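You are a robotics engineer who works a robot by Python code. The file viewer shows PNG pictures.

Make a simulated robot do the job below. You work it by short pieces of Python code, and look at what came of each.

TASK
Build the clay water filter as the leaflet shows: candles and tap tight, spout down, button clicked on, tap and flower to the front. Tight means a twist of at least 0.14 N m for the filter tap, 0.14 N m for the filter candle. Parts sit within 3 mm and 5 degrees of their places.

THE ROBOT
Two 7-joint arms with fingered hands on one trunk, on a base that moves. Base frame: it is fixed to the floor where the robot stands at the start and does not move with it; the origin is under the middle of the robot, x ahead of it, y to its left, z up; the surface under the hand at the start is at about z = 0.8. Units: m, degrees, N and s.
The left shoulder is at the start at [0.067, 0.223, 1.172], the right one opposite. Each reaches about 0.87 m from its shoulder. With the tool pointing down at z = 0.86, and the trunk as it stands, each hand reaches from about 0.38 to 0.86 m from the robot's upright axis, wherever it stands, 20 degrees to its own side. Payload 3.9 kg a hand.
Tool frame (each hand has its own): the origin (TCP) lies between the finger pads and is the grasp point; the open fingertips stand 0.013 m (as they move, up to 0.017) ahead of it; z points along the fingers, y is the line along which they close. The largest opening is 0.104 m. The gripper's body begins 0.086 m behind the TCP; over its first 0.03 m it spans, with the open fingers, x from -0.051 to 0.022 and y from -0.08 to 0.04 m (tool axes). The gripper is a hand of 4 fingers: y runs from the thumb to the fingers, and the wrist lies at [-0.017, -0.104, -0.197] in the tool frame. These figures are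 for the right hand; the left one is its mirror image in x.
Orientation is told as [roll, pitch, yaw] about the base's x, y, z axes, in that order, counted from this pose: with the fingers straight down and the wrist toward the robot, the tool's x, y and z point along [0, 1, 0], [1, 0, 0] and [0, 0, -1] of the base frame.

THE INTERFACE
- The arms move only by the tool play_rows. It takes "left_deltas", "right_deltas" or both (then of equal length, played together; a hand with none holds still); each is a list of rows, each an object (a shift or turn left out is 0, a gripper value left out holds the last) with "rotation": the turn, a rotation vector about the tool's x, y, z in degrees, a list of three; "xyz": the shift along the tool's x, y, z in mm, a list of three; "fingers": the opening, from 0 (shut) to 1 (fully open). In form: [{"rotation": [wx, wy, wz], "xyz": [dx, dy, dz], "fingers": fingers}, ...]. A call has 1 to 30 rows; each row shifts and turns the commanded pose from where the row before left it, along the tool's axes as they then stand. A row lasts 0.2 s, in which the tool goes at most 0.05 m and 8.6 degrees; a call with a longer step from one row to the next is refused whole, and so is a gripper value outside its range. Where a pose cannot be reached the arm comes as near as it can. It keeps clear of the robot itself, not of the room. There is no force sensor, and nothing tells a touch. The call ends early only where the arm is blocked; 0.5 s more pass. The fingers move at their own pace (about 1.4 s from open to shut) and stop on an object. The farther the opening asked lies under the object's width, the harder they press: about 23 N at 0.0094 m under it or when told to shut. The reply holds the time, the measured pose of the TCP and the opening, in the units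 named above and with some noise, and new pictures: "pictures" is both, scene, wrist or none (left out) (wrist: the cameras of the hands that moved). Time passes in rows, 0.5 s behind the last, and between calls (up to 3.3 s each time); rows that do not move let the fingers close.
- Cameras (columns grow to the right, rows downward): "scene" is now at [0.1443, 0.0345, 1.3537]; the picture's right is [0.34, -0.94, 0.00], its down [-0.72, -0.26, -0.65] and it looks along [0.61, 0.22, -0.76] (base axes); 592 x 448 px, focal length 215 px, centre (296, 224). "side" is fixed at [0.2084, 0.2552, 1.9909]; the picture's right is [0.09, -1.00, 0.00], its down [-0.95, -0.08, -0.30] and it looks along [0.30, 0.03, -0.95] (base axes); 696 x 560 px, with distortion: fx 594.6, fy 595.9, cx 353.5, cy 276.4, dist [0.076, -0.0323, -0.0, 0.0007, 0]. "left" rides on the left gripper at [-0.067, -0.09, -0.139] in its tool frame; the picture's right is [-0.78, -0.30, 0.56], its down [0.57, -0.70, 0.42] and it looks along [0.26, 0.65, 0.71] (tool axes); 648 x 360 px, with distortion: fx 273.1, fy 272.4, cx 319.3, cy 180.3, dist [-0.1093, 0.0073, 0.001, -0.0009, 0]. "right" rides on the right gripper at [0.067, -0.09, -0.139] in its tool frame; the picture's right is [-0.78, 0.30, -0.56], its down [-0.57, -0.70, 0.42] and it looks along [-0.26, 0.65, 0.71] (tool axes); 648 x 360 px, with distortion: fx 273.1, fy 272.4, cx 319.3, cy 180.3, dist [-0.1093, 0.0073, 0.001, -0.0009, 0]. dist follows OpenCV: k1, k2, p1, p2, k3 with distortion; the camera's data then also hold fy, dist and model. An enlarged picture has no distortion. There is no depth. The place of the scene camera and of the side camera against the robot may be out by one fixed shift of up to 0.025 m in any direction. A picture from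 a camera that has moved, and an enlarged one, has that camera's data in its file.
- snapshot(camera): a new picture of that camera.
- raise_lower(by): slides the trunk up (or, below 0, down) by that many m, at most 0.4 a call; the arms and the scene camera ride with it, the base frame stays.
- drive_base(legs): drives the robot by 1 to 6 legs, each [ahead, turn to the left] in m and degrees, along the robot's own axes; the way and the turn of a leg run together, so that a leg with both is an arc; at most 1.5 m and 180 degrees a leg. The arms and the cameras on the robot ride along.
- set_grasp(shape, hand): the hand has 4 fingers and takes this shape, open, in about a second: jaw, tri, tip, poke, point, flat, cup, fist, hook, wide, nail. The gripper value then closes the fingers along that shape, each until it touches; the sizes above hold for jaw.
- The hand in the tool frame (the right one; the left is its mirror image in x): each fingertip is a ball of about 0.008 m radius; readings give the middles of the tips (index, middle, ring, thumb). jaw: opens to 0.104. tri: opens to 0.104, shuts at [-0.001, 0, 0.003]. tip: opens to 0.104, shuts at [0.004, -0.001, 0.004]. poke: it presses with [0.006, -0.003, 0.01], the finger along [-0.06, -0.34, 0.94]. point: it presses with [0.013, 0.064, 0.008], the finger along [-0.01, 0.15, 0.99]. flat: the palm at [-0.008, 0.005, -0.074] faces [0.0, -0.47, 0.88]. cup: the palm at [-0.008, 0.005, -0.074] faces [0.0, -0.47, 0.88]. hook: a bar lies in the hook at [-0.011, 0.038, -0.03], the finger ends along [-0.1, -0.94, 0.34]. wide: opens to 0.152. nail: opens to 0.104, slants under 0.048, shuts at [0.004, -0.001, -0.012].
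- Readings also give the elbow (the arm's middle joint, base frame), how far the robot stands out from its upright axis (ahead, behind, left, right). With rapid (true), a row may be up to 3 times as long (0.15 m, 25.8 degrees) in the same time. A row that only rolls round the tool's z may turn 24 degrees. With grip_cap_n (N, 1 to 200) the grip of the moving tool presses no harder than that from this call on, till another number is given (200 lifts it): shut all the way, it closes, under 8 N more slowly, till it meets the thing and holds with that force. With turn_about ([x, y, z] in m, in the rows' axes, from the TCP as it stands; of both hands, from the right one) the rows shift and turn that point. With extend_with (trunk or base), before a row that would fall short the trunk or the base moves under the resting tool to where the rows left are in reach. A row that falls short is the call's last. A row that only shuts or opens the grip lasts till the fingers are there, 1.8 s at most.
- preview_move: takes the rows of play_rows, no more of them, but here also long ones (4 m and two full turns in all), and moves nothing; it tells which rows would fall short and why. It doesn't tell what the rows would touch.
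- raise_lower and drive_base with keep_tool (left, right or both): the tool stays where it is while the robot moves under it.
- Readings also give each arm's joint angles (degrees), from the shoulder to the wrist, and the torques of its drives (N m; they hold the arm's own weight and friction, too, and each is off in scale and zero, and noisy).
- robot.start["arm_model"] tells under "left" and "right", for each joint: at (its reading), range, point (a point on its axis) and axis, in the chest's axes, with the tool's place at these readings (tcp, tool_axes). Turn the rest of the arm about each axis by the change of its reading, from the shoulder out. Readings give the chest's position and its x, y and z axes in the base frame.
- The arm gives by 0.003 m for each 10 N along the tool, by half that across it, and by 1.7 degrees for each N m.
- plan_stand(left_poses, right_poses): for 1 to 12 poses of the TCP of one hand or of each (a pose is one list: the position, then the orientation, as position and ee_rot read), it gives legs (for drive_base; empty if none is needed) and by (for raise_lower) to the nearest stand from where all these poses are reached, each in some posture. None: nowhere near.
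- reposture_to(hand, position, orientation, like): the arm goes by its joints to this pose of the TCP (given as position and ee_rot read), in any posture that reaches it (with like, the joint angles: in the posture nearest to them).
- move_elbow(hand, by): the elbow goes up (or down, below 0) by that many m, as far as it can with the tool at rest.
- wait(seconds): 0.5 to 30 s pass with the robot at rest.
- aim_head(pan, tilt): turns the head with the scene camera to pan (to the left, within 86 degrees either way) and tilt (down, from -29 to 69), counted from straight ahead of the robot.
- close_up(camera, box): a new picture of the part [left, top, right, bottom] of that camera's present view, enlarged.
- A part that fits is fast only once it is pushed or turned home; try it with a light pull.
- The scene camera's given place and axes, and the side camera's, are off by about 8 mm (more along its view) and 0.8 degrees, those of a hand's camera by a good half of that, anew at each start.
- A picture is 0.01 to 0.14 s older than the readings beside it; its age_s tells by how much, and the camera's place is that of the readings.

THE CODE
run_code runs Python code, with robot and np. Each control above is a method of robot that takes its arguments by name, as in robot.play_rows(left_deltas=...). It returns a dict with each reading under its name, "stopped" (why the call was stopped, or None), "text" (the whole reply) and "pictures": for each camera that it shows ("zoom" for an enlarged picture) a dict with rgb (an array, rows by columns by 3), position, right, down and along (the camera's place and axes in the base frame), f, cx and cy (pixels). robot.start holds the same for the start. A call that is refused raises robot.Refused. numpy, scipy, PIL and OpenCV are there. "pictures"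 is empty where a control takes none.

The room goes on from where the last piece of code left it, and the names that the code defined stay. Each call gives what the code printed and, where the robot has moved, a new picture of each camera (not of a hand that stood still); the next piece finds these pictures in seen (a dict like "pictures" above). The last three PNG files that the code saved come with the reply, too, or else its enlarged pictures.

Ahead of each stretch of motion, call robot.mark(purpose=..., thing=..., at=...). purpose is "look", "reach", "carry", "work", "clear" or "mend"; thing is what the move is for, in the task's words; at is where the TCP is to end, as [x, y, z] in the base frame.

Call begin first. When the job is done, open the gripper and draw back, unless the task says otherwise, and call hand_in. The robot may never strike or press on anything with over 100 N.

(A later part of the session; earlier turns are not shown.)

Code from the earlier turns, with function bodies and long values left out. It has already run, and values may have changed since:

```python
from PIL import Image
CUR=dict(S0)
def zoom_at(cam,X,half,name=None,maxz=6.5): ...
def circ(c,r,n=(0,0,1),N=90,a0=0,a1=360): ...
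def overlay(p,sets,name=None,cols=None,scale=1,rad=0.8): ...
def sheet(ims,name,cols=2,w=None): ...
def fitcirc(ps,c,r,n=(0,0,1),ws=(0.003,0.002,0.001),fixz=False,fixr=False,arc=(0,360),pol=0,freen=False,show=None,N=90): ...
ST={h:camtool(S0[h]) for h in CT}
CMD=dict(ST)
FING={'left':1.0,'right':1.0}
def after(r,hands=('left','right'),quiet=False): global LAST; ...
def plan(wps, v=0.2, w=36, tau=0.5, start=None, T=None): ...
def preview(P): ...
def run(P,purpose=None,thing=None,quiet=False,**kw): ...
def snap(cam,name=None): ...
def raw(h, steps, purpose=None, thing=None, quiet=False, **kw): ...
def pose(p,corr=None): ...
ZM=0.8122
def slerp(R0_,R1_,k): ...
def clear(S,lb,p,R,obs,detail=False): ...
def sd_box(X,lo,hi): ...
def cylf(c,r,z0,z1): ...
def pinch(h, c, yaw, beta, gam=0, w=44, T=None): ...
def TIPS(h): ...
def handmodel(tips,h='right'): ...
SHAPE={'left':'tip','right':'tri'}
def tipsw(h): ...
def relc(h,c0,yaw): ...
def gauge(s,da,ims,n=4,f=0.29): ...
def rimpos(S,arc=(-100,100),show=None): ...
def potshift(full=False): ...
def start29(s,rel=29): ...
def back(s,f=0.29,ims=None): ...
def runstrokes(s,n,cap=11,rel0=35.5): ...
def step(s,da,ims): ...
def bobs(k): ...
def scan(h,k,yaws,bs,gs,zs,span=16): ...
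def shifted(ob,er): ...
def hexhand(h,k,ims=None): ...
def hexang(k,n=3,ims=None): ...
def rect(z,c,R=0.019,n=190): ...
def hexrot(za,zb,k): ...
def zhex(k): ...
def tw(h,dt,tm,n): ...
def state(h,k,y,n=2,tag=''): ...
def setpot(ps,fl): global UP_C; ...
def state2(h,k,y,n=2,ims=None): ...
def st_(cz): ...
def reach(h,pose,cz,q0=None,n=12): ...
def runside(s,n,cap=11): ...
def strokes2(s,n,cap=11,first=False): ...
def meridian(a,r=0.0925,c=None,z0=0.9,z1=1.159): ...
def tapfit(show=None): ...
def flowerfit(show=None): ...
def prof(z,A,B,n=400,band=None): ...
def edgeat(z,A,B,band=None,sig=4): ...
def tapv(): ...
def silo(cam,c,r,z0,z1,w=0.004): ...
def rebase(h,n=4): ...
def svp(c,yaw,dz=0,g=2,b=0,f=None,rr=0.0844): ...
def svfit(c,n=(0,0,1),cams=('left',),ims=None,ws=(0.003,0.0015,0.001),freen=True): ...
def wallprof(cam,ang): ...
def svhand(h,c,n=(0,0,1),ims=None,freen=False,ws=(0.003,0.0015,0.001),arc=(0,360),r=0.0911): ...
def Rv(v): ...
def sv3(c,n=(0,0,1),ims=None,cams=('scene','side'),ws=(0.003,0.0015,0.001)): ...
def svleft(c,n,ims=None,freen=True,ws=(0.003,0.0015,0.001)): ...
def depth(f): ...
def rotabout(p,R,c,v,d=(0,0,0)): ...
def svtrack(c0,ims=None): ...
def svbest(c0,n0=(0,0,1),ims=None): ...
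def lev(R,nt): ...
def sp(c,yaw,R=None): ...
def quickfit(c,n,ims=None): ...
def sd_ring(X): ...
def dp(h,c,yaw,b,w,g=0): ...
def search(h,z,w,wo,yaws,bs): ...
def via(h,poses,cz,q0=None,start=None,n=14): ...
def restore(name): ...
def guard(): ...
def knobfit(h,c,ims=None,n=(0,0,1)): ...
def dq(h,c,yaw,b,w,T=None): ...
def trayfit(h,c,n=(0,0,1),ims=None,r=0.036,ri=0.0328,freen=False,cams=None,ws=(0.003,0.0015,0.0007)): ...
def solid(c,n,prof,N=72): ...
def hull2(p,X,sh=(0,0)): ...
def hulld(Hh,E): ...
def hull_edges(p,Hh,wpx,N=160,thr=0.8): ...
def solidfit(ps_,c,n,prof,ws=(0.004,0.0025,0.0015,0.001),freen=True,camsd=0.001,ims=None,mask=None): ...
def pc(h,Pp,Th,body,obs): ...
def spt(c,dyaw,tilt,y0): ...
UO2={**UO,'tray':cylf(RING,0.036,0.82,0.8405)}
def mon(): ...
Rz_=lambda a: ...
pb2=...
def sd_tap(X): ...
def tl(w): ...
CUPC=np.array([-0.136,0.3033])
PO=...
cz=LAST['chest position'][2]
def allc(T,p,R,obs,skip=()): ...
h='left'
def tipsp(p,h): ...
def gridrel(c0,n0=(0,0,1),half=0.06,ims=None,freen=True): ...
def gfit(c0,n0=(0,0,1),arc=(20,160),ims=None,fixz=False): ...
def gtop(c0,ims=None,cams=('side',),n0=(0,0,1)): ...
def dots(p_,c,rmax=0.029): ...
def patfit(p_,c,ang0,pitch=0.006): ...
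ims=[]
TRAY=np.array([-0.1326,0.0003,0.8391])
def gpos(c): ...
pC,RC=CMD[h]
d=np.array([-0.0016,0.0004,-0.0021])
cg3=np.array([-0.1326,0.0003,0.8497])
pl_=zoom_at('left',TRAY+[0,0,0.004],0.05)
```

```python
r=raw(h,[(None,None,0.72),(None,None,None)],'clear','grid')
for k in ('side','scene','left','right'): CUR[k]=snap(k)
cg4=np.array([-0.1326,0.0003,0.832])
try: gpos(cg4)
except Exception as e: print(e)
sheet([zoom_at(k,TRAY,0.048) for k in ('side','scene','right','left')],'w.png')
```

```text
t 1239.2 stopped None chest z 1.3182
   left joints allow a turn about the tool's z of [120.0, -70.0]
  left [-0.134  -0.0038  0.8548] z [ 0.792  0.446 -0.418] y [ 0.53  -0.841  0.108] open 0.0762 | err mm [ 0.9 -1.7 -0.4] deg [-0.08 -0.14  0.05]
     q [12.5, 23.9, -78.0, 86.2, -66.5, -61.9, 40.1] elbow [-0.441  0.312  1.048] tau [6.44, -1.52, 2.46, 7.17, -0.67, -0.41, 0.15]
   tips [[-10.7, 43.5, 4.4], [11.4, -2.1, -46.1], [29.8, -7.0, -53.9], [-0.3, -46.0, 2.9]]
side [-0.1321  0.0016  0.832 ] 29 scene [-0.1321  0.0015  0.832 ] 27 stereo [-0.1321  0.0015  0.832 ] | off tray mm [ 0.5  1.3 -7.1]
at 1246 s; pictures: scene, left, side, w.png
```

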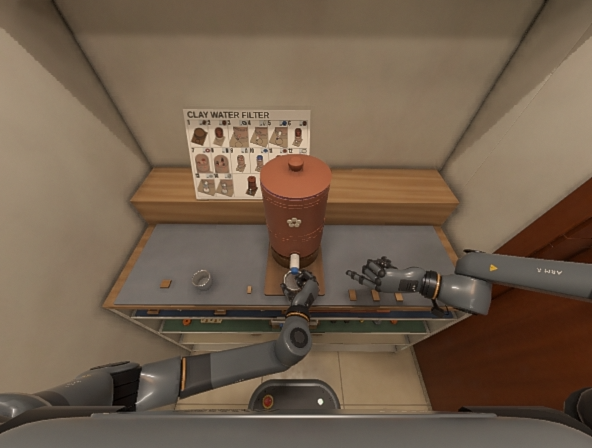

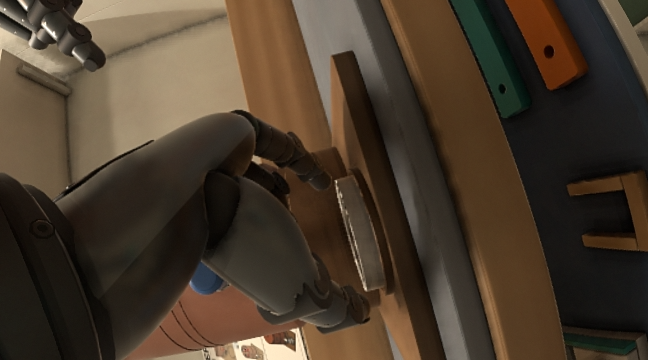

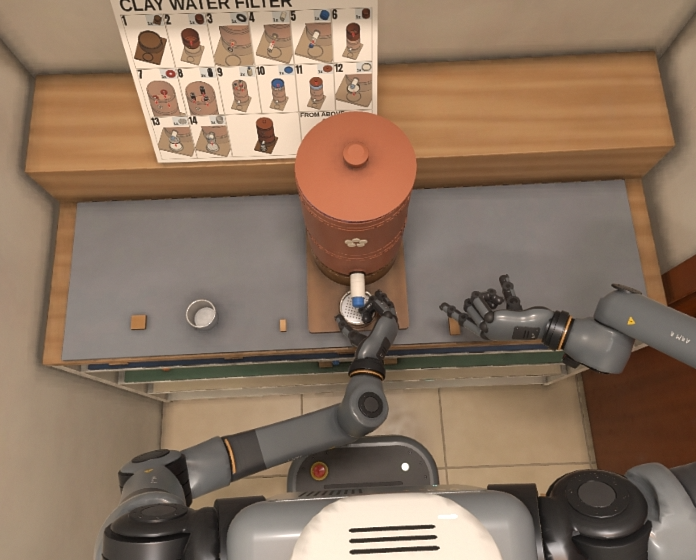

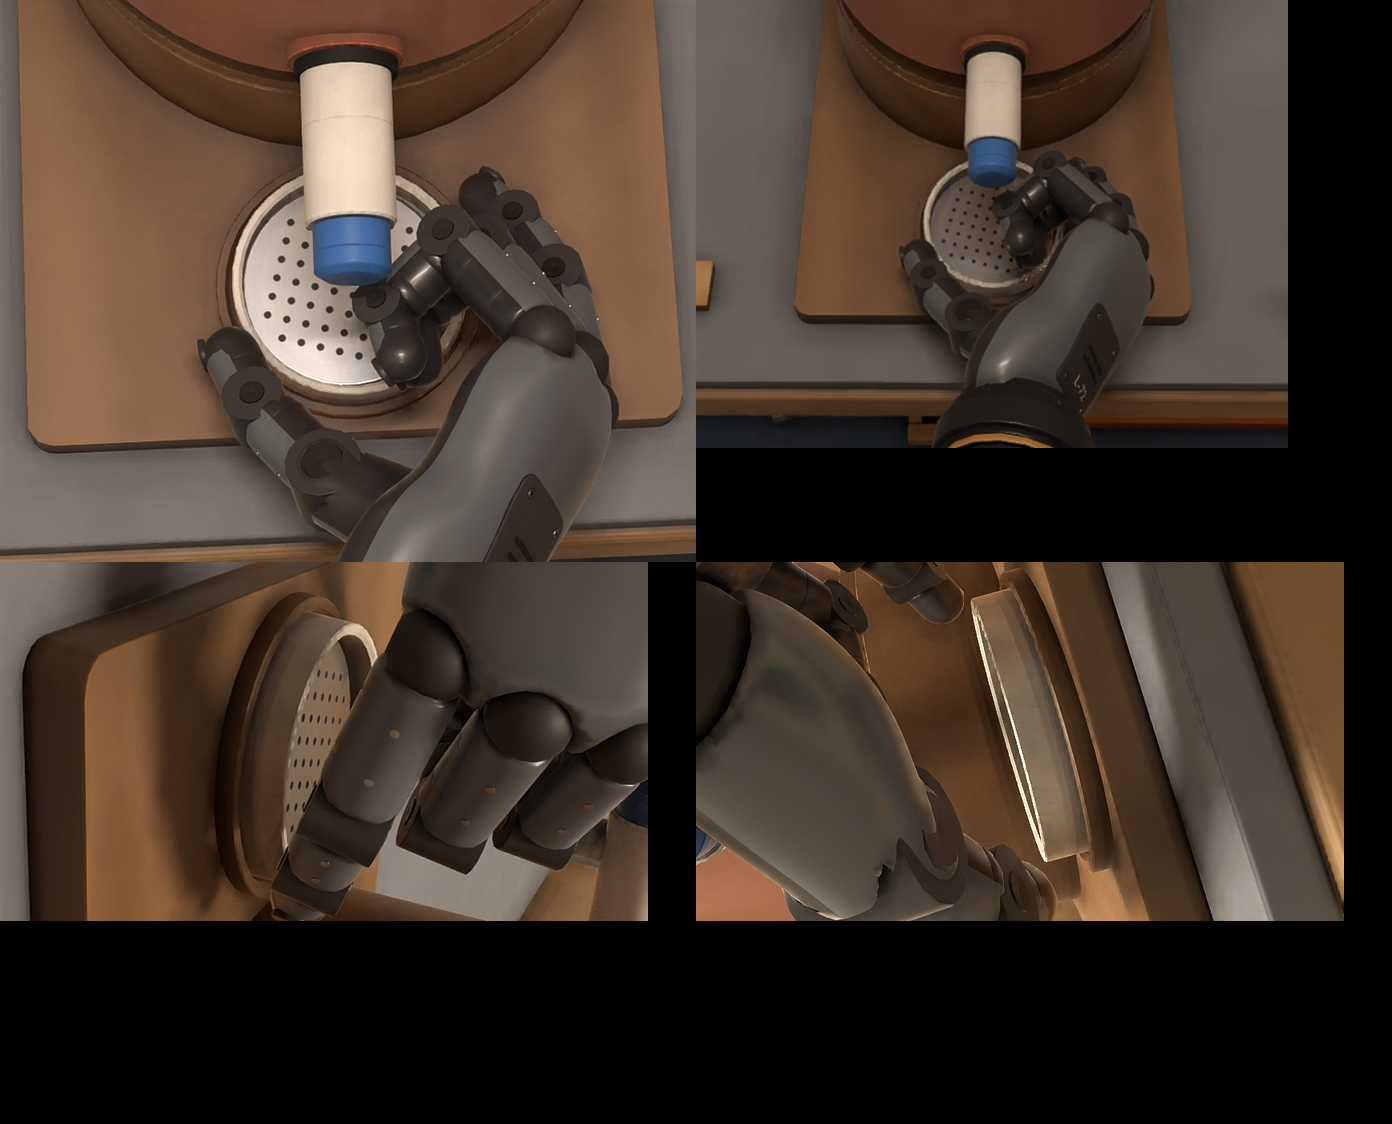

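```python
GRIDP=np.array([-0.1321,0.0015,0.832])
cc=np.array([CUPC[0],CUPC[1],0.858])
ps_=[zoom_at(k,cc-[0,0,0.02],0.045,maxz=7) for k in ('side','scene')]
a=fitcirc(ps_,cc,0.028,ws=(0.0015,0.001,0.0006),N=200,pol=-1); print('cup rim',a['c'].round(4),round(a['r'],4),a['med'])
CPROF=[(0.0278,0),(0.028,-0.0005),(0.028,-0.043),(0.026,-0.046)]
ims=[]; s=solidfit(ps_,a['c'],(0,0,1),CPROF,freen=False,ims=ims,ws=(0.002,0.0012,0.0008)); print(s)
sheet(ims,'w.png')
def tj(w,ring=None):
    a=w/2+7.2; k=(a-8)/51; return np.array([[-7-5*k,a-0.8,4.3-1.0*k**3],[11,a-0.5,4.5],[30+5*k,(a-0.5) if ring is None else ring,0.5 if ring is None else -2],[0,-a-0.8,3.2-2*k**3]])
def jp(c,yaw,b,w=56):
    T=tj(w); T2=T.copy(); T2[0]=(T[0]+T[1])/2; return pinch('left',c,yaw,b,0,T=T2)
for b in (70,76,82):
  for yaw in (-65,-80):
    for ring in (None,20):
        T=tj(56,ring); out=[]
        for du,z in ((-0.04,0.871),(-0.02,0.871),(0,0.871),(0,0.860)):
            p,R=jp([-0.1322+du,0.0008,z],yaw,b); S_,lb_=handmodel(T,h); c1=clear(S_,lb_,p,R,{'tap':sd_tap},True); out.append('%.1f/%s'%(c1[0],c1[2]))
        c2=clear(S_,lb_,p,R,{k_:UO2[k_] for k_ in UO2 if k_!='tap'},True)
        print(b,yaw,ring,out,c2, ((T@R.T)[:,2]+(p[2]-0.832)*1000).round(1))
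PO['cup']=cylf(a['c'][:2],0.028,ZM,0.858); PO['gblk']=lambda X:sd_box(X,(-0.156,0.411,ZM),(-0.126,0.441,0.822))
for b in (70,76):
  for yaw in (-50,-60,-70):
    p,R=jp([a['c'][0],a['c'][1],ZM+0.028],yaw,b); print(b,yaw,allc(tj(80),p,R,PO),'cam',(p+R@[-0.067,-0.09,-0.139]).round(3))
    print('    ',via('left',[(p,R),jp([-0.1322,0.0008,0.86],-78,b)],cz))
```

```text
cup rim [-0.1354  0.3043  0.8579] 0.0277 0.12566087870356488
{'c': array([-0.1314,  0.3085,  0.85  ]), 'n': array([0., 0., 1.]), 'sh': array([[ 0.  ,  0.  ],
       [-0.11, -0.5 ]]), 'inl': [61, 72]}
70 -65 None ['17.7/rtip', '14.0/rtip', '17.7/rtip', '19.2/rtip'] (np.float64(4.0), 'tray', 'itip') [18.4 37.6 59.4 28. ]
70 -65 20 ['8.9/rtip', '4.5/rtip', '3.9/rtip', '4.5/rtip'] (np.float64(4.0), 'tray', 'itip') [18.4 37.6 60.3 28. ]
70 -80 None ['21.6/rtip', '20.2/rtip', '19.8/rtip', '20.2/rtip'] (np.float64(4.0), 'tray', 'itip') [18.4 37.6 59.4 28. ]
70 -80 20 ['12.2/rtip', '9.6/rtip', '4.9/rtip', '5.5/rtip'] (np.float64(4.0), 'tray', 'itip') [18.4 37.6 60.3 28. ]
76 -65 None ['18.4/rtip', '15.8/rtip', '18.4/rtip', '18.9/rtip'] (np.float64(3.6), 'tray', 'itip') [18. 38. 60. 28.]
76 -65 20 ['10.4/rtip', '7.4/rtip', '3.9/rtip', '4.4/rtip'] (np.float64(3.6), 'tray', 'itip') [18.  38.  60.6 28. ]
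76 -80 None ['22.3/rtip', '21.5/rtip', '19.6/rtip', '19.9/rtip'] (np.float64(3.6), 'tray', 'itip') [18. 38. 60. 28.]
76 -80 20 ['13.9/rtip', '10.4/rtip', '5.0/rtip', '5.5/rtip'] (np.float64(3.6), 'tray', 'itip') [18.  38.  60.6 28. ]
82 -65 None ['19.4/rtip', '17.9/rtip', '18.7/rtip', '19.0/rtip'] (np.float64(3.4), 'tray', 'itip') [17.8 38.2 60.2 28. ]
82 -65 20 ['12.5/rtip', '10.0/rtip', '4.6/rtip', '5.0/rtip'] (np.float64(3.4), 'tray', 'itip') [17.8 38.2 60.7 28. ]
82 -80 None ['23.6/rtip', '21.8/rtip', '19.8/rtip', '20.1/rtip'] (np.float64(3.4), 'tray', 'itip') [17.8 38.2 60.2 28. ]
82 -80 20 ['16.2/rtip', '10.8/rtip', '5.7/rtip', '6.1/rtip'] (np.float64(3.4), 'tray', 'itip') [17.8 38.2 60.7 28. ]
70 -50 cup 11.1/ttip mat 10.0/itip frame 13.2/itip lwall 284.4/ttip blk 65.9/iMCP gblk 65.5/ttip cam [-0.314  0.276  0.826]
     ['[5, 64, -70, 95, -74, -54, 64] e0.000 m47 j6max-54 [-0.49  0.47  1.17]', '[15, 37, -78, 93, -74, -42, 38] e0.000 m46 j6max-42 [-0.43  0.37  1.08]']
70 -60 cup 11.1/ttip mat 10.0/itip frame 13.2/itip lwall 264.1/wrist blk 70.1/iPIP gblk 60.3/ttip cam [-0.316  0.307  0.826]
     ['[9, 69, -74, 94, -85, -49, 75] e0.000 m47 j6max-49 [-0.48  0.48  1.19]', '[15, 37, -77, 93, -74, -42, 38] e0.000 m47 j6max-42 [-0.43  0.37  1.08]']
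70 -70 cup 11.1/ttip mat 10.0/itip frame 13.2/itip lwall 227.7/wrist blk 73.5/iPIP gblk 56.8/ttip cam [-0.313  0.338  0.826]
     ['[15, 73, -79, 91, -97, -46, 88] e0.000 m47 j6max-46 [-0.46  0.49  1.21]', '[14, 37, -77, 93, -74, -42, 38] e0.000 m47 j6max-41 [-0.44  0.37  1.08]']
76 -50 cup 11.1/ttip mat 9.6/itip frame 12.8/itip lwall 284.4/ttip blk 61.5/iMCP gblk 65.5/ttip cam [-0.312  0.277  0.81 ]
     ['[5, 61, -72, 91, -78, -59, 63] e0.000 m50 j6max-59 [-0.49  0.46  1.15]', '[15, 35, -79, 89, -82, -46, 42] e0.000 m51 j6max-46 [-0.43  0.36  1.08]']
76 -60 cup 11.1/ttip mat 9.6/itip frame 12.8/itip lwall 268.0/wrist blk 69.6/iPIP gblk 60.3/ttip cam [-0.314  0.308  0.81 ]
     ['[9, 66, -76, 90, -87, -55, 73] e0.000 m49 j6max-55 [-0.47  0.47  1.18]', '[15, 35, -78, 89, -82, -45, 42] e0.000 m50 j6max-45 [-0.43  0.36  1.08]']
76 -70 cup 11.1/ttip mat 9.6/itip frame 12.8/itip lwall 230.4/wrist blk 72.9/iPIP gblk 56.8/ttip cam [-0.311  0.339  0.81 ]
     ['[14, 70, -81, 88, -99, -53, 85] e0.000 m49 j6max-51 [-0.46  0.48  1.2 ]', '[14, 35, -78, 89, -83, -45, 42] e0.000 m50 j6max-45 [-0.44  0.36  1.08]']
at 1249 s; pictures: w.png
```

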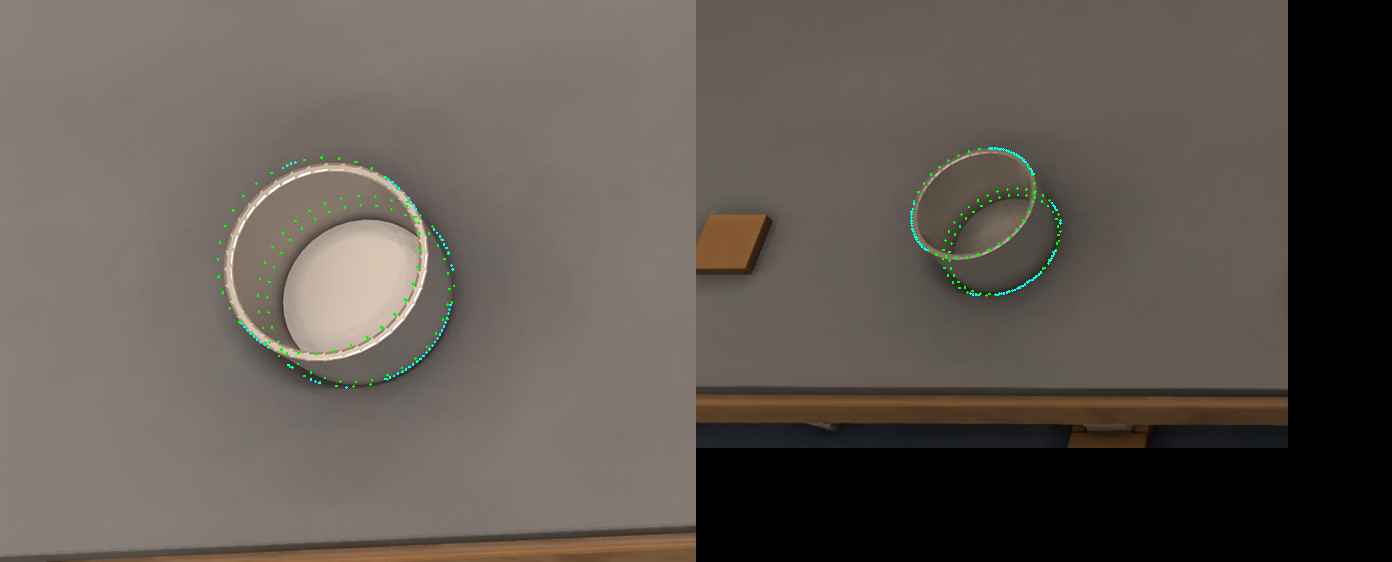

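```python
CUPT=np.array([-0.1354,0.3043,0.8579]); PO['cup']=cylf(CUPT[:2],0.028,ZM,0.858)
pG,RG=jp([CUPT[0],CUPT[1],ZM+0.0285],-60,70,54)
fw=np.array([np.cos(np.radians(30)),np.sin(np.radians(30)),0])
pC,RC=CMD[h]; pre=pG-0.045*fw+[0,0,0.006]
wp=[(pC+[-0.008,-0.002,0.003],RC,0.82),(pC+[-0.045,-0.004,0.006],RC,0.85),(np.array([-0.192,0.07,0.868]),slerp(RC,RG,0.4),0.92),(np.array([-0.188,0.21,0.862]),RG,1.0),(pre,RG,1.0)]
P=plan({h:wp},v=[0.04,0.1,0.18,0.22,0.15],tau=0.4); txt=preview(P); print(len(P[h]),txt)
obs=dict(UO2); obs.update({k:PO[k] for k in ('cup','frame','blk','gblk')})
mins={}
for q in P[h]:
    S_,lb_=handmodel(tl(q[2]*104+3),h)
    for k,f_ in obs.items():
        c_=clear(S_,lb_,q[0],q[1],{k:f_},True); mins[k]=min(mins.get(k,(999,)),(float(c_[0]),c_[2]))
print(mins); print('jaw at pre',allc(tj(104),pre,RG,PO))
if 'every row' in txt and min(v_[0] for v_ in mins.values())>1.5:
    run({h:P[h][:5]},'clear','grid',quiet=True,grip_cap_n=8) if False else None
    r=run(P,'reach','cup',grip_cap_n=8)
    r=robot.set_grasp(shape='jaw',hand='left'); SHAPE['left']='jaw'; FING['left']=1.0; after(r,['left']); print(TIPS(h))
    for k in ('side','scene','left','right'): CUR[k]=snap(k)
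    gpos(cg4)
    pcu=zoom_at('left',CUPT-[0,0,0.02],0.05)
    CPROF=[(0.0277,0),(0.028,-0.0005),(0.0262,-0.043),(0.025,-0.046)]
    sheet([overlay(pcu,[solid(CUPT,(0,0,1),CPROF,30)],scale=2,rad=1.2),zoom_at('right',TRAY+[0,0,0.025],0.055)],'w.png',cols=1)
```

```text
13 every row is in reach
{'tap': (8.5, 'rDIP'), 'ring': (12.7, 'itip'), 'pot': (41.9, 'itip'), 'stand': (27.1, 'itip'), 'plate': (16.6, 'itip'), 'mat': (15.7, 'itip'), 'tray': (6.8, 'itip'), 'cup': (37.8, 'ttip'), 'frame': (18.9, 'itip'), 'blk': (20.2, 'itip'), 'gblk': (87.1, 'ttip')}
jaw at pre cup 37.5/mtip mat 15.5/itip frame 18.7/itip lwall 286.6/wrist blk 49.5/iPIP gblk 87.6/ttip
t 1254.3 stopped None chest z 1.3179
   left joints allow a turn about the tool's z of [200.0, -130.0]
  left [-0.1776  0.2788  0.8469] z [ 0.825  0.451 -0.341] y [ 0.48  -0.877 -0.   ] open 0.1013 | err mm [-0.5 -0.6 -0.7] deg [-0.1  -0.12 -0.03]
     q [7.5, 69.6, -79.3, 99.7, -82.5, -55.8, 69.3] elbow [-0.479  0.484  1.189] tau [4.13, 8.49, 2.97, 4.45, -0.09, -1.05, 0.19]
t 1257.1 stopped None chest z 1.3179
  left [-0.1773  0.2788  0.8468] z [ 0.825  0.451 -0.341] y [ 0.48  -0.877 -0.   ] open 0.1007 | err mm [-0.2 -0.7 -0.8] deg [-0.1  -0.12 -0.03]
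     q [7.4, 69.6, -79.3, 99.7, -82.5, -55.8, 69.3] elbow [-0.481  0.485  1.186] tau [4.95, 7.57, 2.86, 3.9, -0.16, -0.92, 0.24]
[[-12.6  54.7   3.6]
 [ 11.2  55.2   4.7]
 [ 33.8  50.    2.4]
 [ -0.1 -59.8   0.9]]
side [-0.1321  0.0015  0.832 ] 43 scene [-0.1322  0.0014  0.832 ] 47 stereo [-0.132   0.0015  0.8317] | off tray mm [ 0.5  1.2 -7.1]
at 1263 s; pictures: scene, left, side, w.png
```

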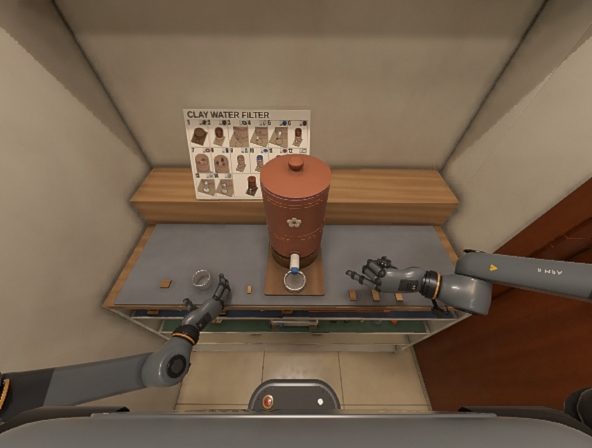

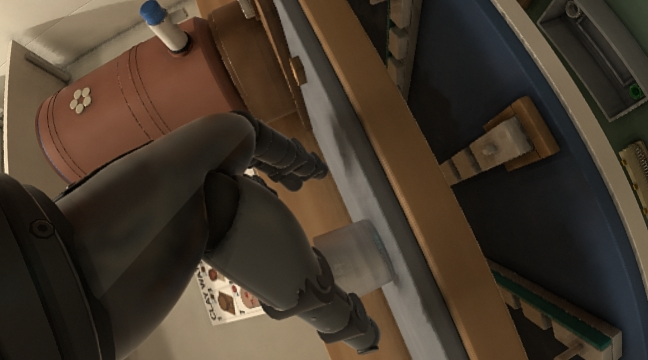

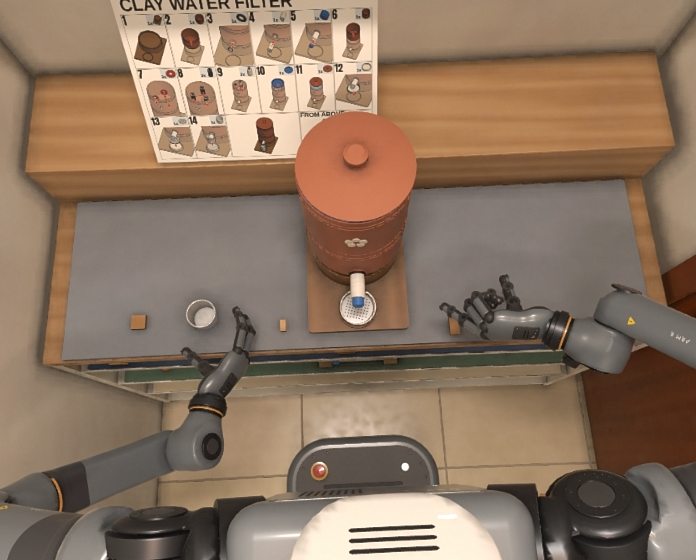

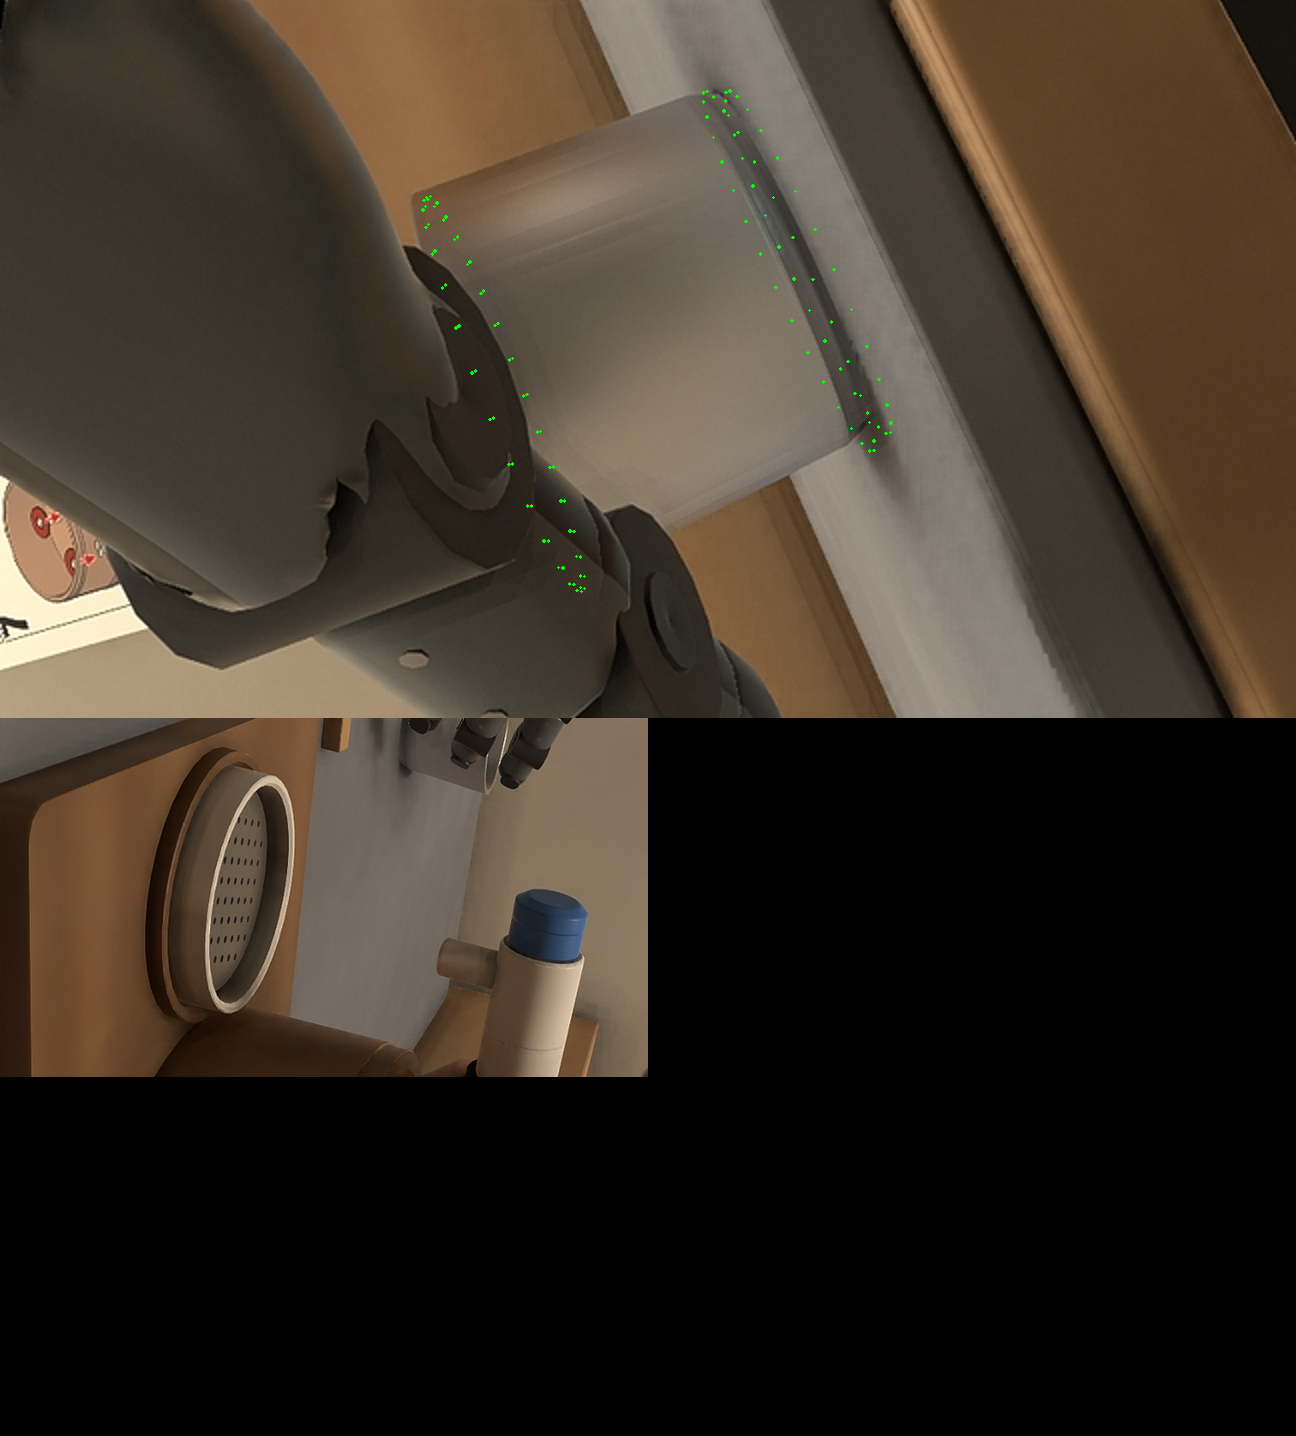

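```python
prs=zoom_at('right',TRAY+[0,0,0.025],0.055)
aT=fitcirc([prs],TRAY,0.036,fixr=True,ws=(0.002,0.001,0.0006),N=200); print('tray in right',aT['c'])
overlay(prs,[circ(aT['c'],0.036,(0,0,1),40),circ([-0.128,0.0008,0.897]+aT['c']-TRAY,0.006,(0,0,1),16),circ([-0.128,0.0008,0.892]+aT['c']-TRAY,0.006,(0,0,1),16)],'w0.png',scale=2,rad=1.2)
pg2=pG+[0,0,0.002]+0.0007*np.array([0.5,-0.866,0])
P=plan({h:[(pg2-0.012*fw+[0,0,0.001],RG,0.8),(pg2,RG,0.72)]},v=[0.09,0.05],tau=0.3)
r=run(P,'reach','cup'); relc(h,np.array([CUPT[0],CUPT[1],ZM]),-60)
X=(tipsw(h)-[CUPT[0],CUPT[1],ZM])*1000
al=X@np.array([0.5,-0.866,0]); ac=X@fw
print(al,ac)
if abs((al[0]+al[1])/2+al[3])<7 and abs((ac[0]+ac[1])/2+ac[3])<6:
    r=raw(h,[(None,None,0.47),(None,None,None)],grip_cap_n=8); relc(h,np.array([CUPT[0],CUPT[1],ZM]),-60)
for k in ('side','scene','left'): CUR[k]=snap(k)
sheet([zoom_at('left',CUPT-[0,0,0.02],0.055),zoom_at('side',CUPT-[0,0,0.01],0.05)],'w.png')
```

```text
tray in right [-0.1322  0.0011  0.8392]
t 1267.4 stopped None chest z 1.3173
   left joints allow a turn about the tool's z of [210.0, -130.0]
  left [-0.1385  0.3001  0.8436] z [ 0.825  0.451 -0.341] y [ 0.48  -0.877 -0.001] open 0.0803 | err mm [-0.7 -1.3 -0. ] deg [-0.07 -0.1  -0.02]
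     q [12.2, 69.8, -79.4, 94.9, -82.0, -51.9, 74.2] elbow [-0.466  0.483  1.197] tau [6.08, 8.96, 3.76, 3.42, 0.11, -1.05, 0.13]
    i along 48.6 across -3.5 up 18.9  radial 48.7
    m along 47.8 across 1.6 up 41.1  radial 47.9
    r along 49.2 across 5.3 up 62.6  radial 49.4
    t along -44.2 across -0.7 up 30.5  radial 44.2
[ 48.6091  47.8476  49.1522 -44.2395] [-3.475   1.6193  5.2563 -0.7382]
t 1270.8 stopped None chest z 1.3173
   left joints allow a turn about the tool's z of [210.0, -130.0]
  left [-0.1385  0.3     0.8435] z [ 0.825  0.451 -0.341] y [ 0.48  -0.877 -0.001] open 0.0485 | err mm [-0.7 -1.4 -0.1] deg [-0.08 -0.1  -0.02]
     q [12.2, 69.7, -79.4, 94.9, -82.0, -51.9, 74.2] elbow [-0.462  0.483  1.194] tau [6.16, 8.4, 3.77, 3.47, 0.1, -1.1, 0.18]
   tips [[-10.5, 31.0, 4.6], [11.7, 32.7, 4.0], [32.3, 25.8, -0.6], [-0.2, -34.5, 2.4]]
    i along 33.2 across -4.8 up 19.8  radial 33.5
    m along 35.0 across 2.1 up 40.9  radial 35.1
    r along 28.2 across 5.0 up 61.8  radial 28.7
    t along -32.3 across -1.9 up 30.3  radial 32.3
at 1275 s; pictures: scene, left, side, w0.png, w.png
```

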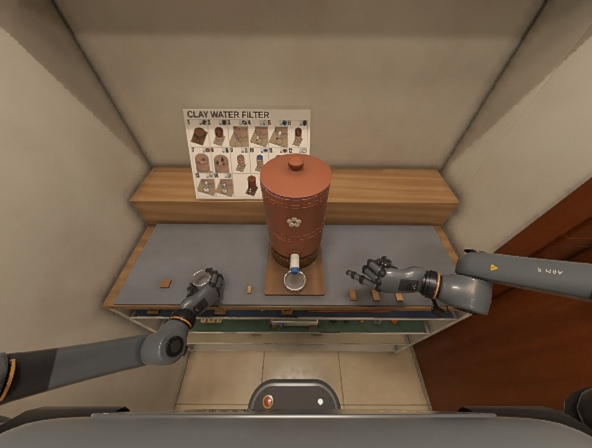

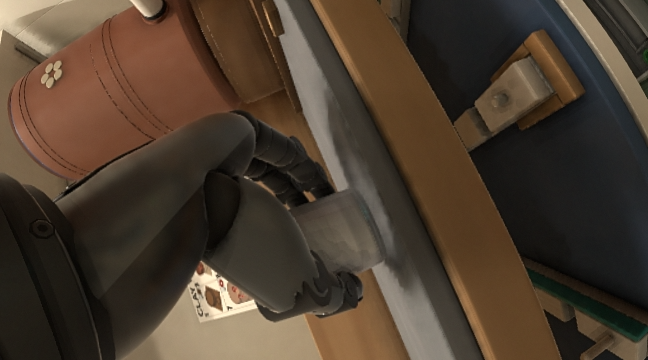

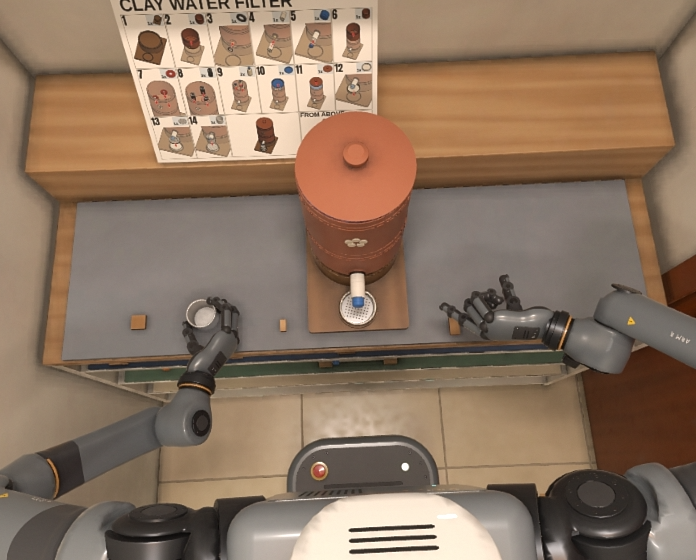

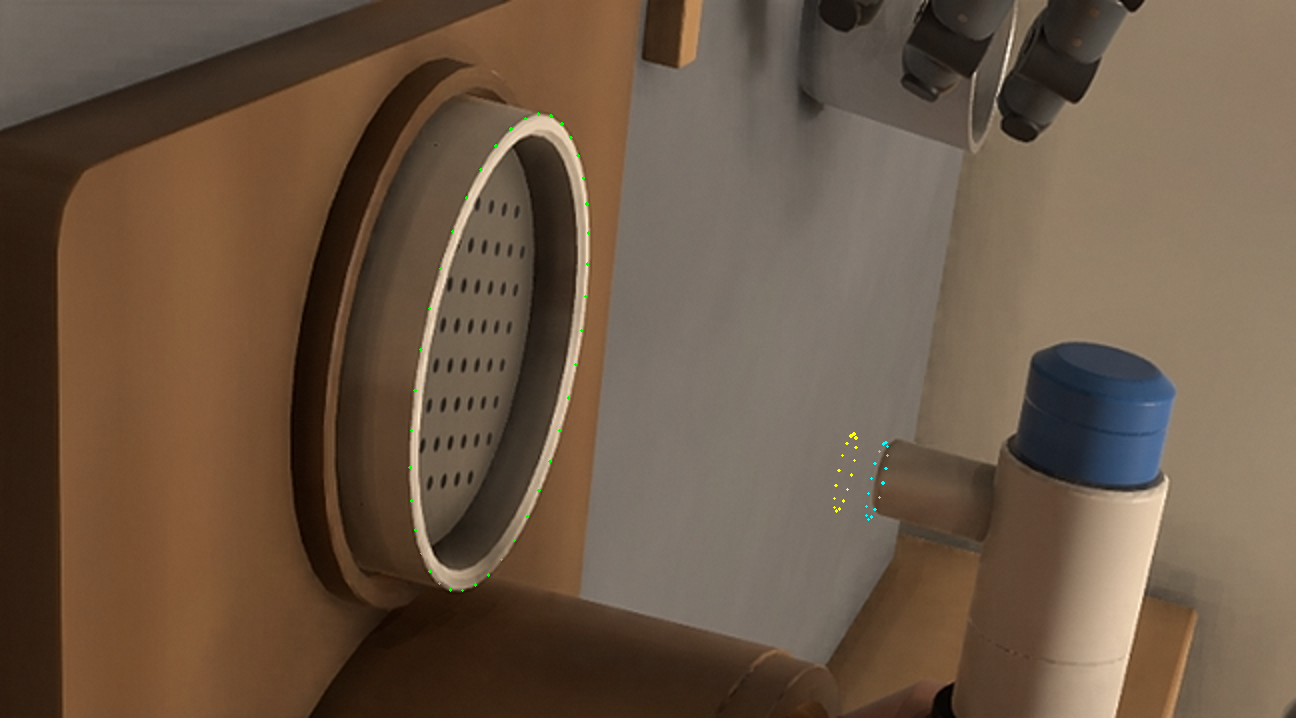

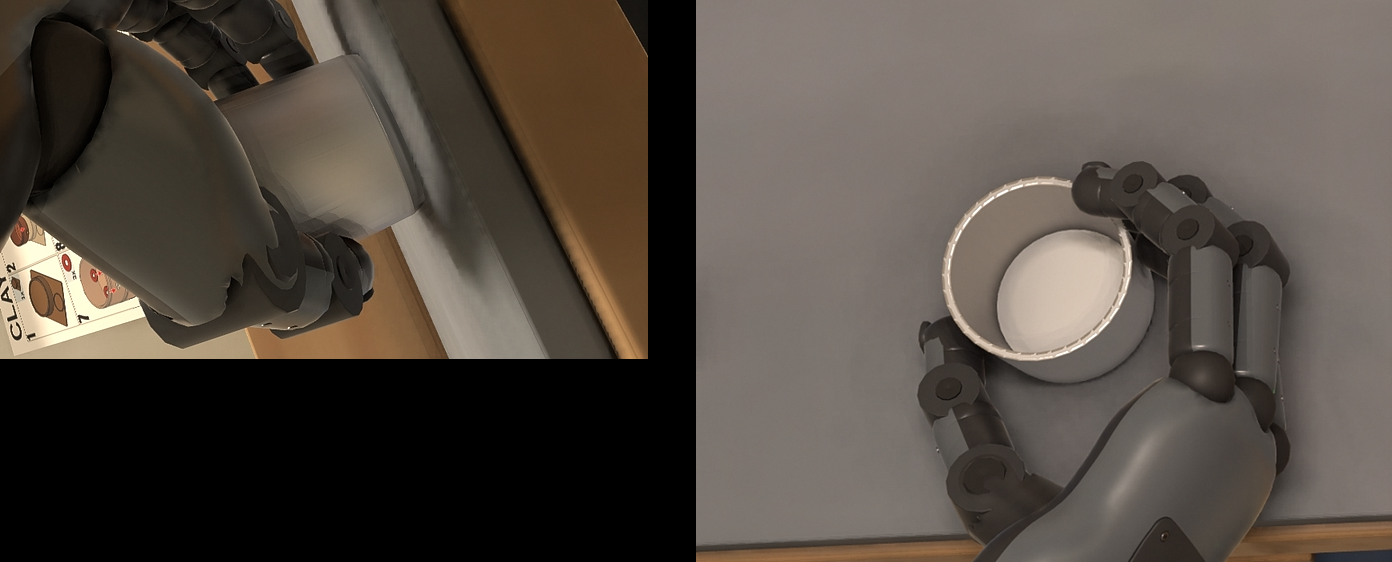

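```python
def cupfit(c,ims=None,cams=('side','scene'),n=(0,0,1),**kw):
    ps_=[zoom_at(k,np.array(c)-[0,0,0.01],0.045,maxz=7) for k in cams]
    a=fitcirc(ps_,c,0.0277,n=n,fixr=True,ws=(0.003,0.0015,0.0007),N=200,pol=-1,**kw)
    if ims is not None: ims+=[overlay(p_,[circ(a['c'],0.0277,a['n'],40),E]) for p_,E in a['E']]
    return a
a=cupfit(CUPT); print('rim',a['c'].round(4),a['med'])
pt,Rt=ST[h]; HC=Rt.T@(np.array([a['c'][0],a['c'][1],ZM])-pt); HN=Rt.T@np.array([0,0,1.]); RL0=CMD[h][1].copy(); print(HC*1000,HN)
CPROF=[(0.0277,0),(0.028,-0.0005),(0.0255,-0.043),(0.024,-0.046)]
body=solid([0,0,0.046],[0,0,1],CPROF,36)
cb=np.array([a['c'][0],a['c'][1],ZM])
wps=[sp(cb+[-0.001,-0.001,0.012],0),sp((-0.146,0.27,0.842),-3),sp((-0.172,0.14,0.848),-10),sp((-0.184,0.04,0.847),-16),sp((-0.180,0.003,0.846),-17),sp((-0.166,0.0008,0.8455),-17)]
P=plan({h:[(w_[0],w_[1],FING[h]) for w_ in wps]},v=[0.05,0.12,0.18,0.16,0.1,0.06],tau=0.45); txt=preview(P); print(len(P[h]),txt)
obs2={k:obs[k] for k in ('tap','tray','ring','plate','stand','pot','blk','frame')}
m_=pc(h,P[h][1:],TIPS(h),body,obs2)
print('in:'); pc(h,[sp((u_,0.0008,0.8448),-17) for u_ in np.linspace(-0.166,-0.1322,8)],TIPS(h),body,{k:obs[k] for k in ('tap','tray','stand','pot')})
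print('down:'); pc(h,[sp((-0.1322,0.0008,0.832),-17)],TIPS(h),body,{k:obs[k] for k in ('tap','tray','stand','pot')})
if 'every row' in txt and m_>3:
    r=run(P,'carry','cup')
    for k in ('side','scene','right','left'): CUR[k]=snap(k)
    pt,Rt=ST[h]; c0=pt+Rt@HC; n0=Rt@HN; print(c0,n0,TIPS(h))
    ims=[]; a=cupfit(c0+0.0457*n0,ims); print('rim',a['c'].round(4))
    sheet(ims+[overlay(zoom_at(k,np.array([-0.15,0,0.865]),0.06),[solid(c0+0.046*n0,n0,CPROF,24),circ(TRAY,0.036,(0,0,1),40)]) for k in ('right','left')],'w.png')
```

```text
rim [-0.1348  0.3047  0.8568] 0.1493926391816833
[-27.5169  -2.2948  15.8211] [ 0.94   -0.0008 -0.3412]
15 every row is in reach
  tap hand 9.9 rtip 10 | part 5.1 13
  tray hand 20.6 itip 13 | part 6.4 13
  ring hand 28.4 itip 13 | part 15.5 13
  plate hand 32.4 itip 13 | part 20.0 13
  stand hand 65.9 rtip 13 | part 51.7 13
  pot hand 61.1 rtip 13 | part 49.0 13
  blk hand 36.4 itip 4 | part 24.8 5
  frame hand 24.6 itip 0 | part 12.2 0
in:
  tap hand 11.4 rtip 6 | part 5.2 1
  tray hand 18.1 itip 4 | part 5.7 0
  stand hand 33.5 mtip 7 | part 17.9 7
  pot hand 27.9 rtip 7 | part 15.2 7
down:
  tap hand 12.3 rtip 0 | part 23.8 0
  tray hand 5.3 itip 0 | part -7.0 0
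  stand hand 30.8 rtip 0 | part 17.9 0
  pot hand 27.9 rtip 0 | part 17.9 0
t 1282.6 stopped None chest z 1.3168
   left joints allow a turn about the tool's z of [180.0, -130.0]
  left [-0.171  -0.0031  0.8757] z [ 0.921  0.189 -0.34 ] y [ 0.202 -0.979  0.003] open 0.0492 | err mm [-0.2 -0.5 -1.1] deg [-0.27 -0.19 -0.02]
     q [15.0, 38.1, -83.6, 98.7, -71.3, -50.0, 34.5] elbow [-0.436  0.374  1.083] tau [6.26, 0.8, 3.06, 7.29, -0.49, -0.41, 0.17]
[-0.1661  0.0002  0.8444] [-0.0021  0.0029  1.    ] [[-10.5  31.    4.6]
 [ 11.7  32.7   4. ]
 [ 32.3  25.8  -0.6]
 [ -0.1 -35.6   3.8]]
rim [-0.167  -0.0013  0.8904]
at 1289 s; pictures: scene, left, side, w.png
```

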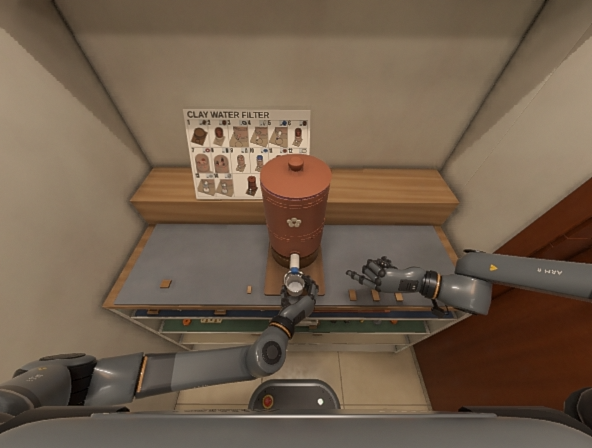

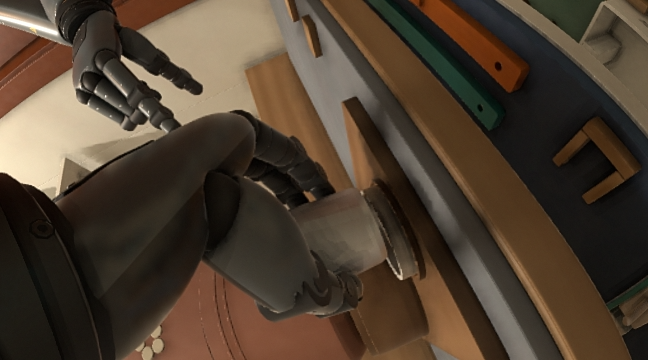

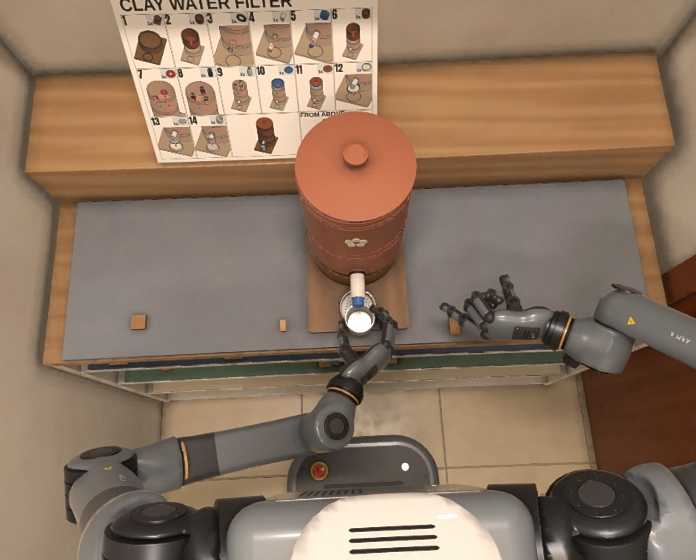

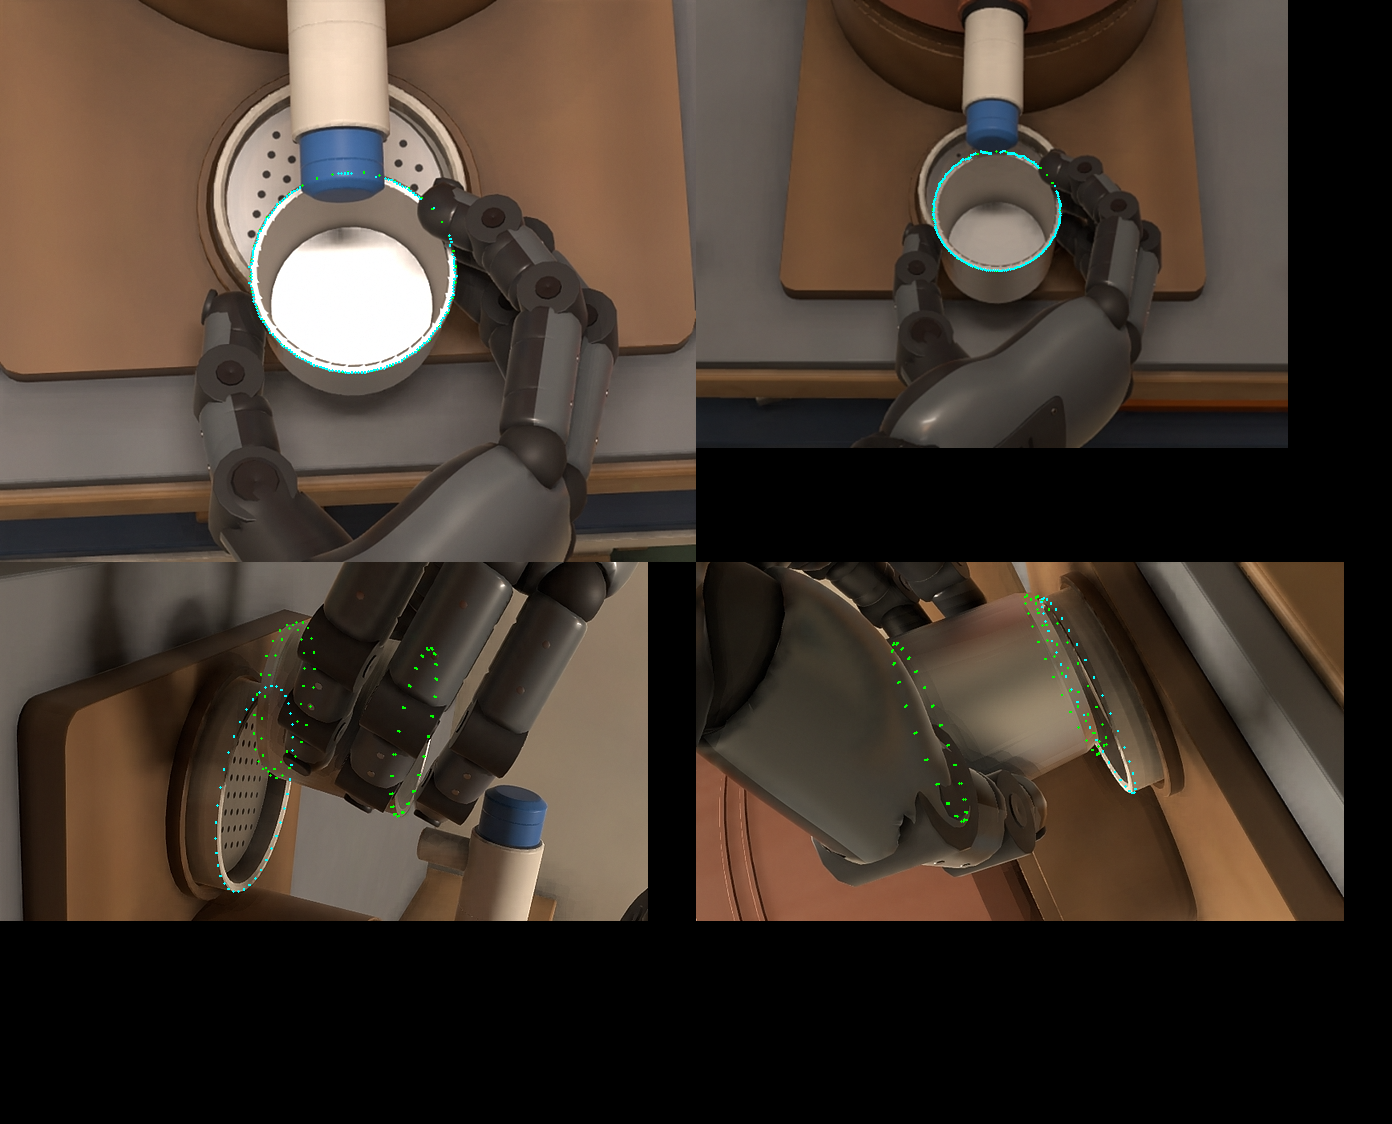

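```python
pC,RC=CMD[h]; d=np.array([0.0343,0.0021,0])
P=plan({h:[(pC+d*0.93,RC,FING[h]),(pC+d+[0,0,-0.003],RC,FING[h]),(pC+d+[0,0,-0.0095],RC,FING[h])]},v=[0.05,0.025,0.025],tau=0.2)
print([((q[0]-pC)*1000).round(1).tolist() for q in P[h]])
r=run(P,'carry','cup')
for k in ('side','scene','right','left'): CUR[k]=snap(k)
pt,Rt=ST[h]; c0=pt+Rt@HC; n0=Rt@HN; print(c0,n0)
ims=[]; a=cupfit(np.array([-0.1324,0.0008,0.881]),ims); print('rim',a['c'].round(4),a['med'])
a2=cupfit(a['c'],None,cams=('side','scene','right'),freen=True); print('rim3',a2['c'].round(4),a2['n'].round(3))
sheet(ims+[overlay(zoom_at(k,np.array([-0.132,0,0.86]),0.05),[solid(a['c'],(0,0,1),CPROF,24),circ(TRAY,0.036,(0,0,1),40)]) for k in ('right','left')],'w.png')
```

```text
[[4.4, 0.3, 0.0], [13.1, 0.8, 0.0], [21.9, 1.3, 0.0], [30.2, 1.9, -0.2], [33.9, 2.1, -3.1], [34.3, 2.1, -7.3], [34.3, 2.1, -9.5]]
t 1291.7 stopped None chest z 1.3168
   left joints allow a turn about the tool's z of [180.0, -120.0]
  left [-0.1362 -0.001   0.8655] z [ 0.921  0.191 -0.34 ] y [ 0.203 -0.979  0.001] open 0.0492 | err mm [ 0.4 -0.4 -1.8] deg [-0.19 -0.18  0.03]
     q [17.6, 36.7, -81.6, 93.7, -70.6, -46.4, 37.4] elbow [-0.419  0.373  1.085] tau [7.52, 0.5, 3.53, 7.12, -0.43, -0.55, 0.17]
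[-0.1312  0.0024  0.8342] [-0.0019  0.0015  1.    ]
rim [-0.1319  0.0005  0.8808] 0.11364651446659836
rim3 [-0.1324  0.0005  0.8822] [0.01 0.01 1.  ]
at 1300 s; pictures: scene, left, side, w.png
```

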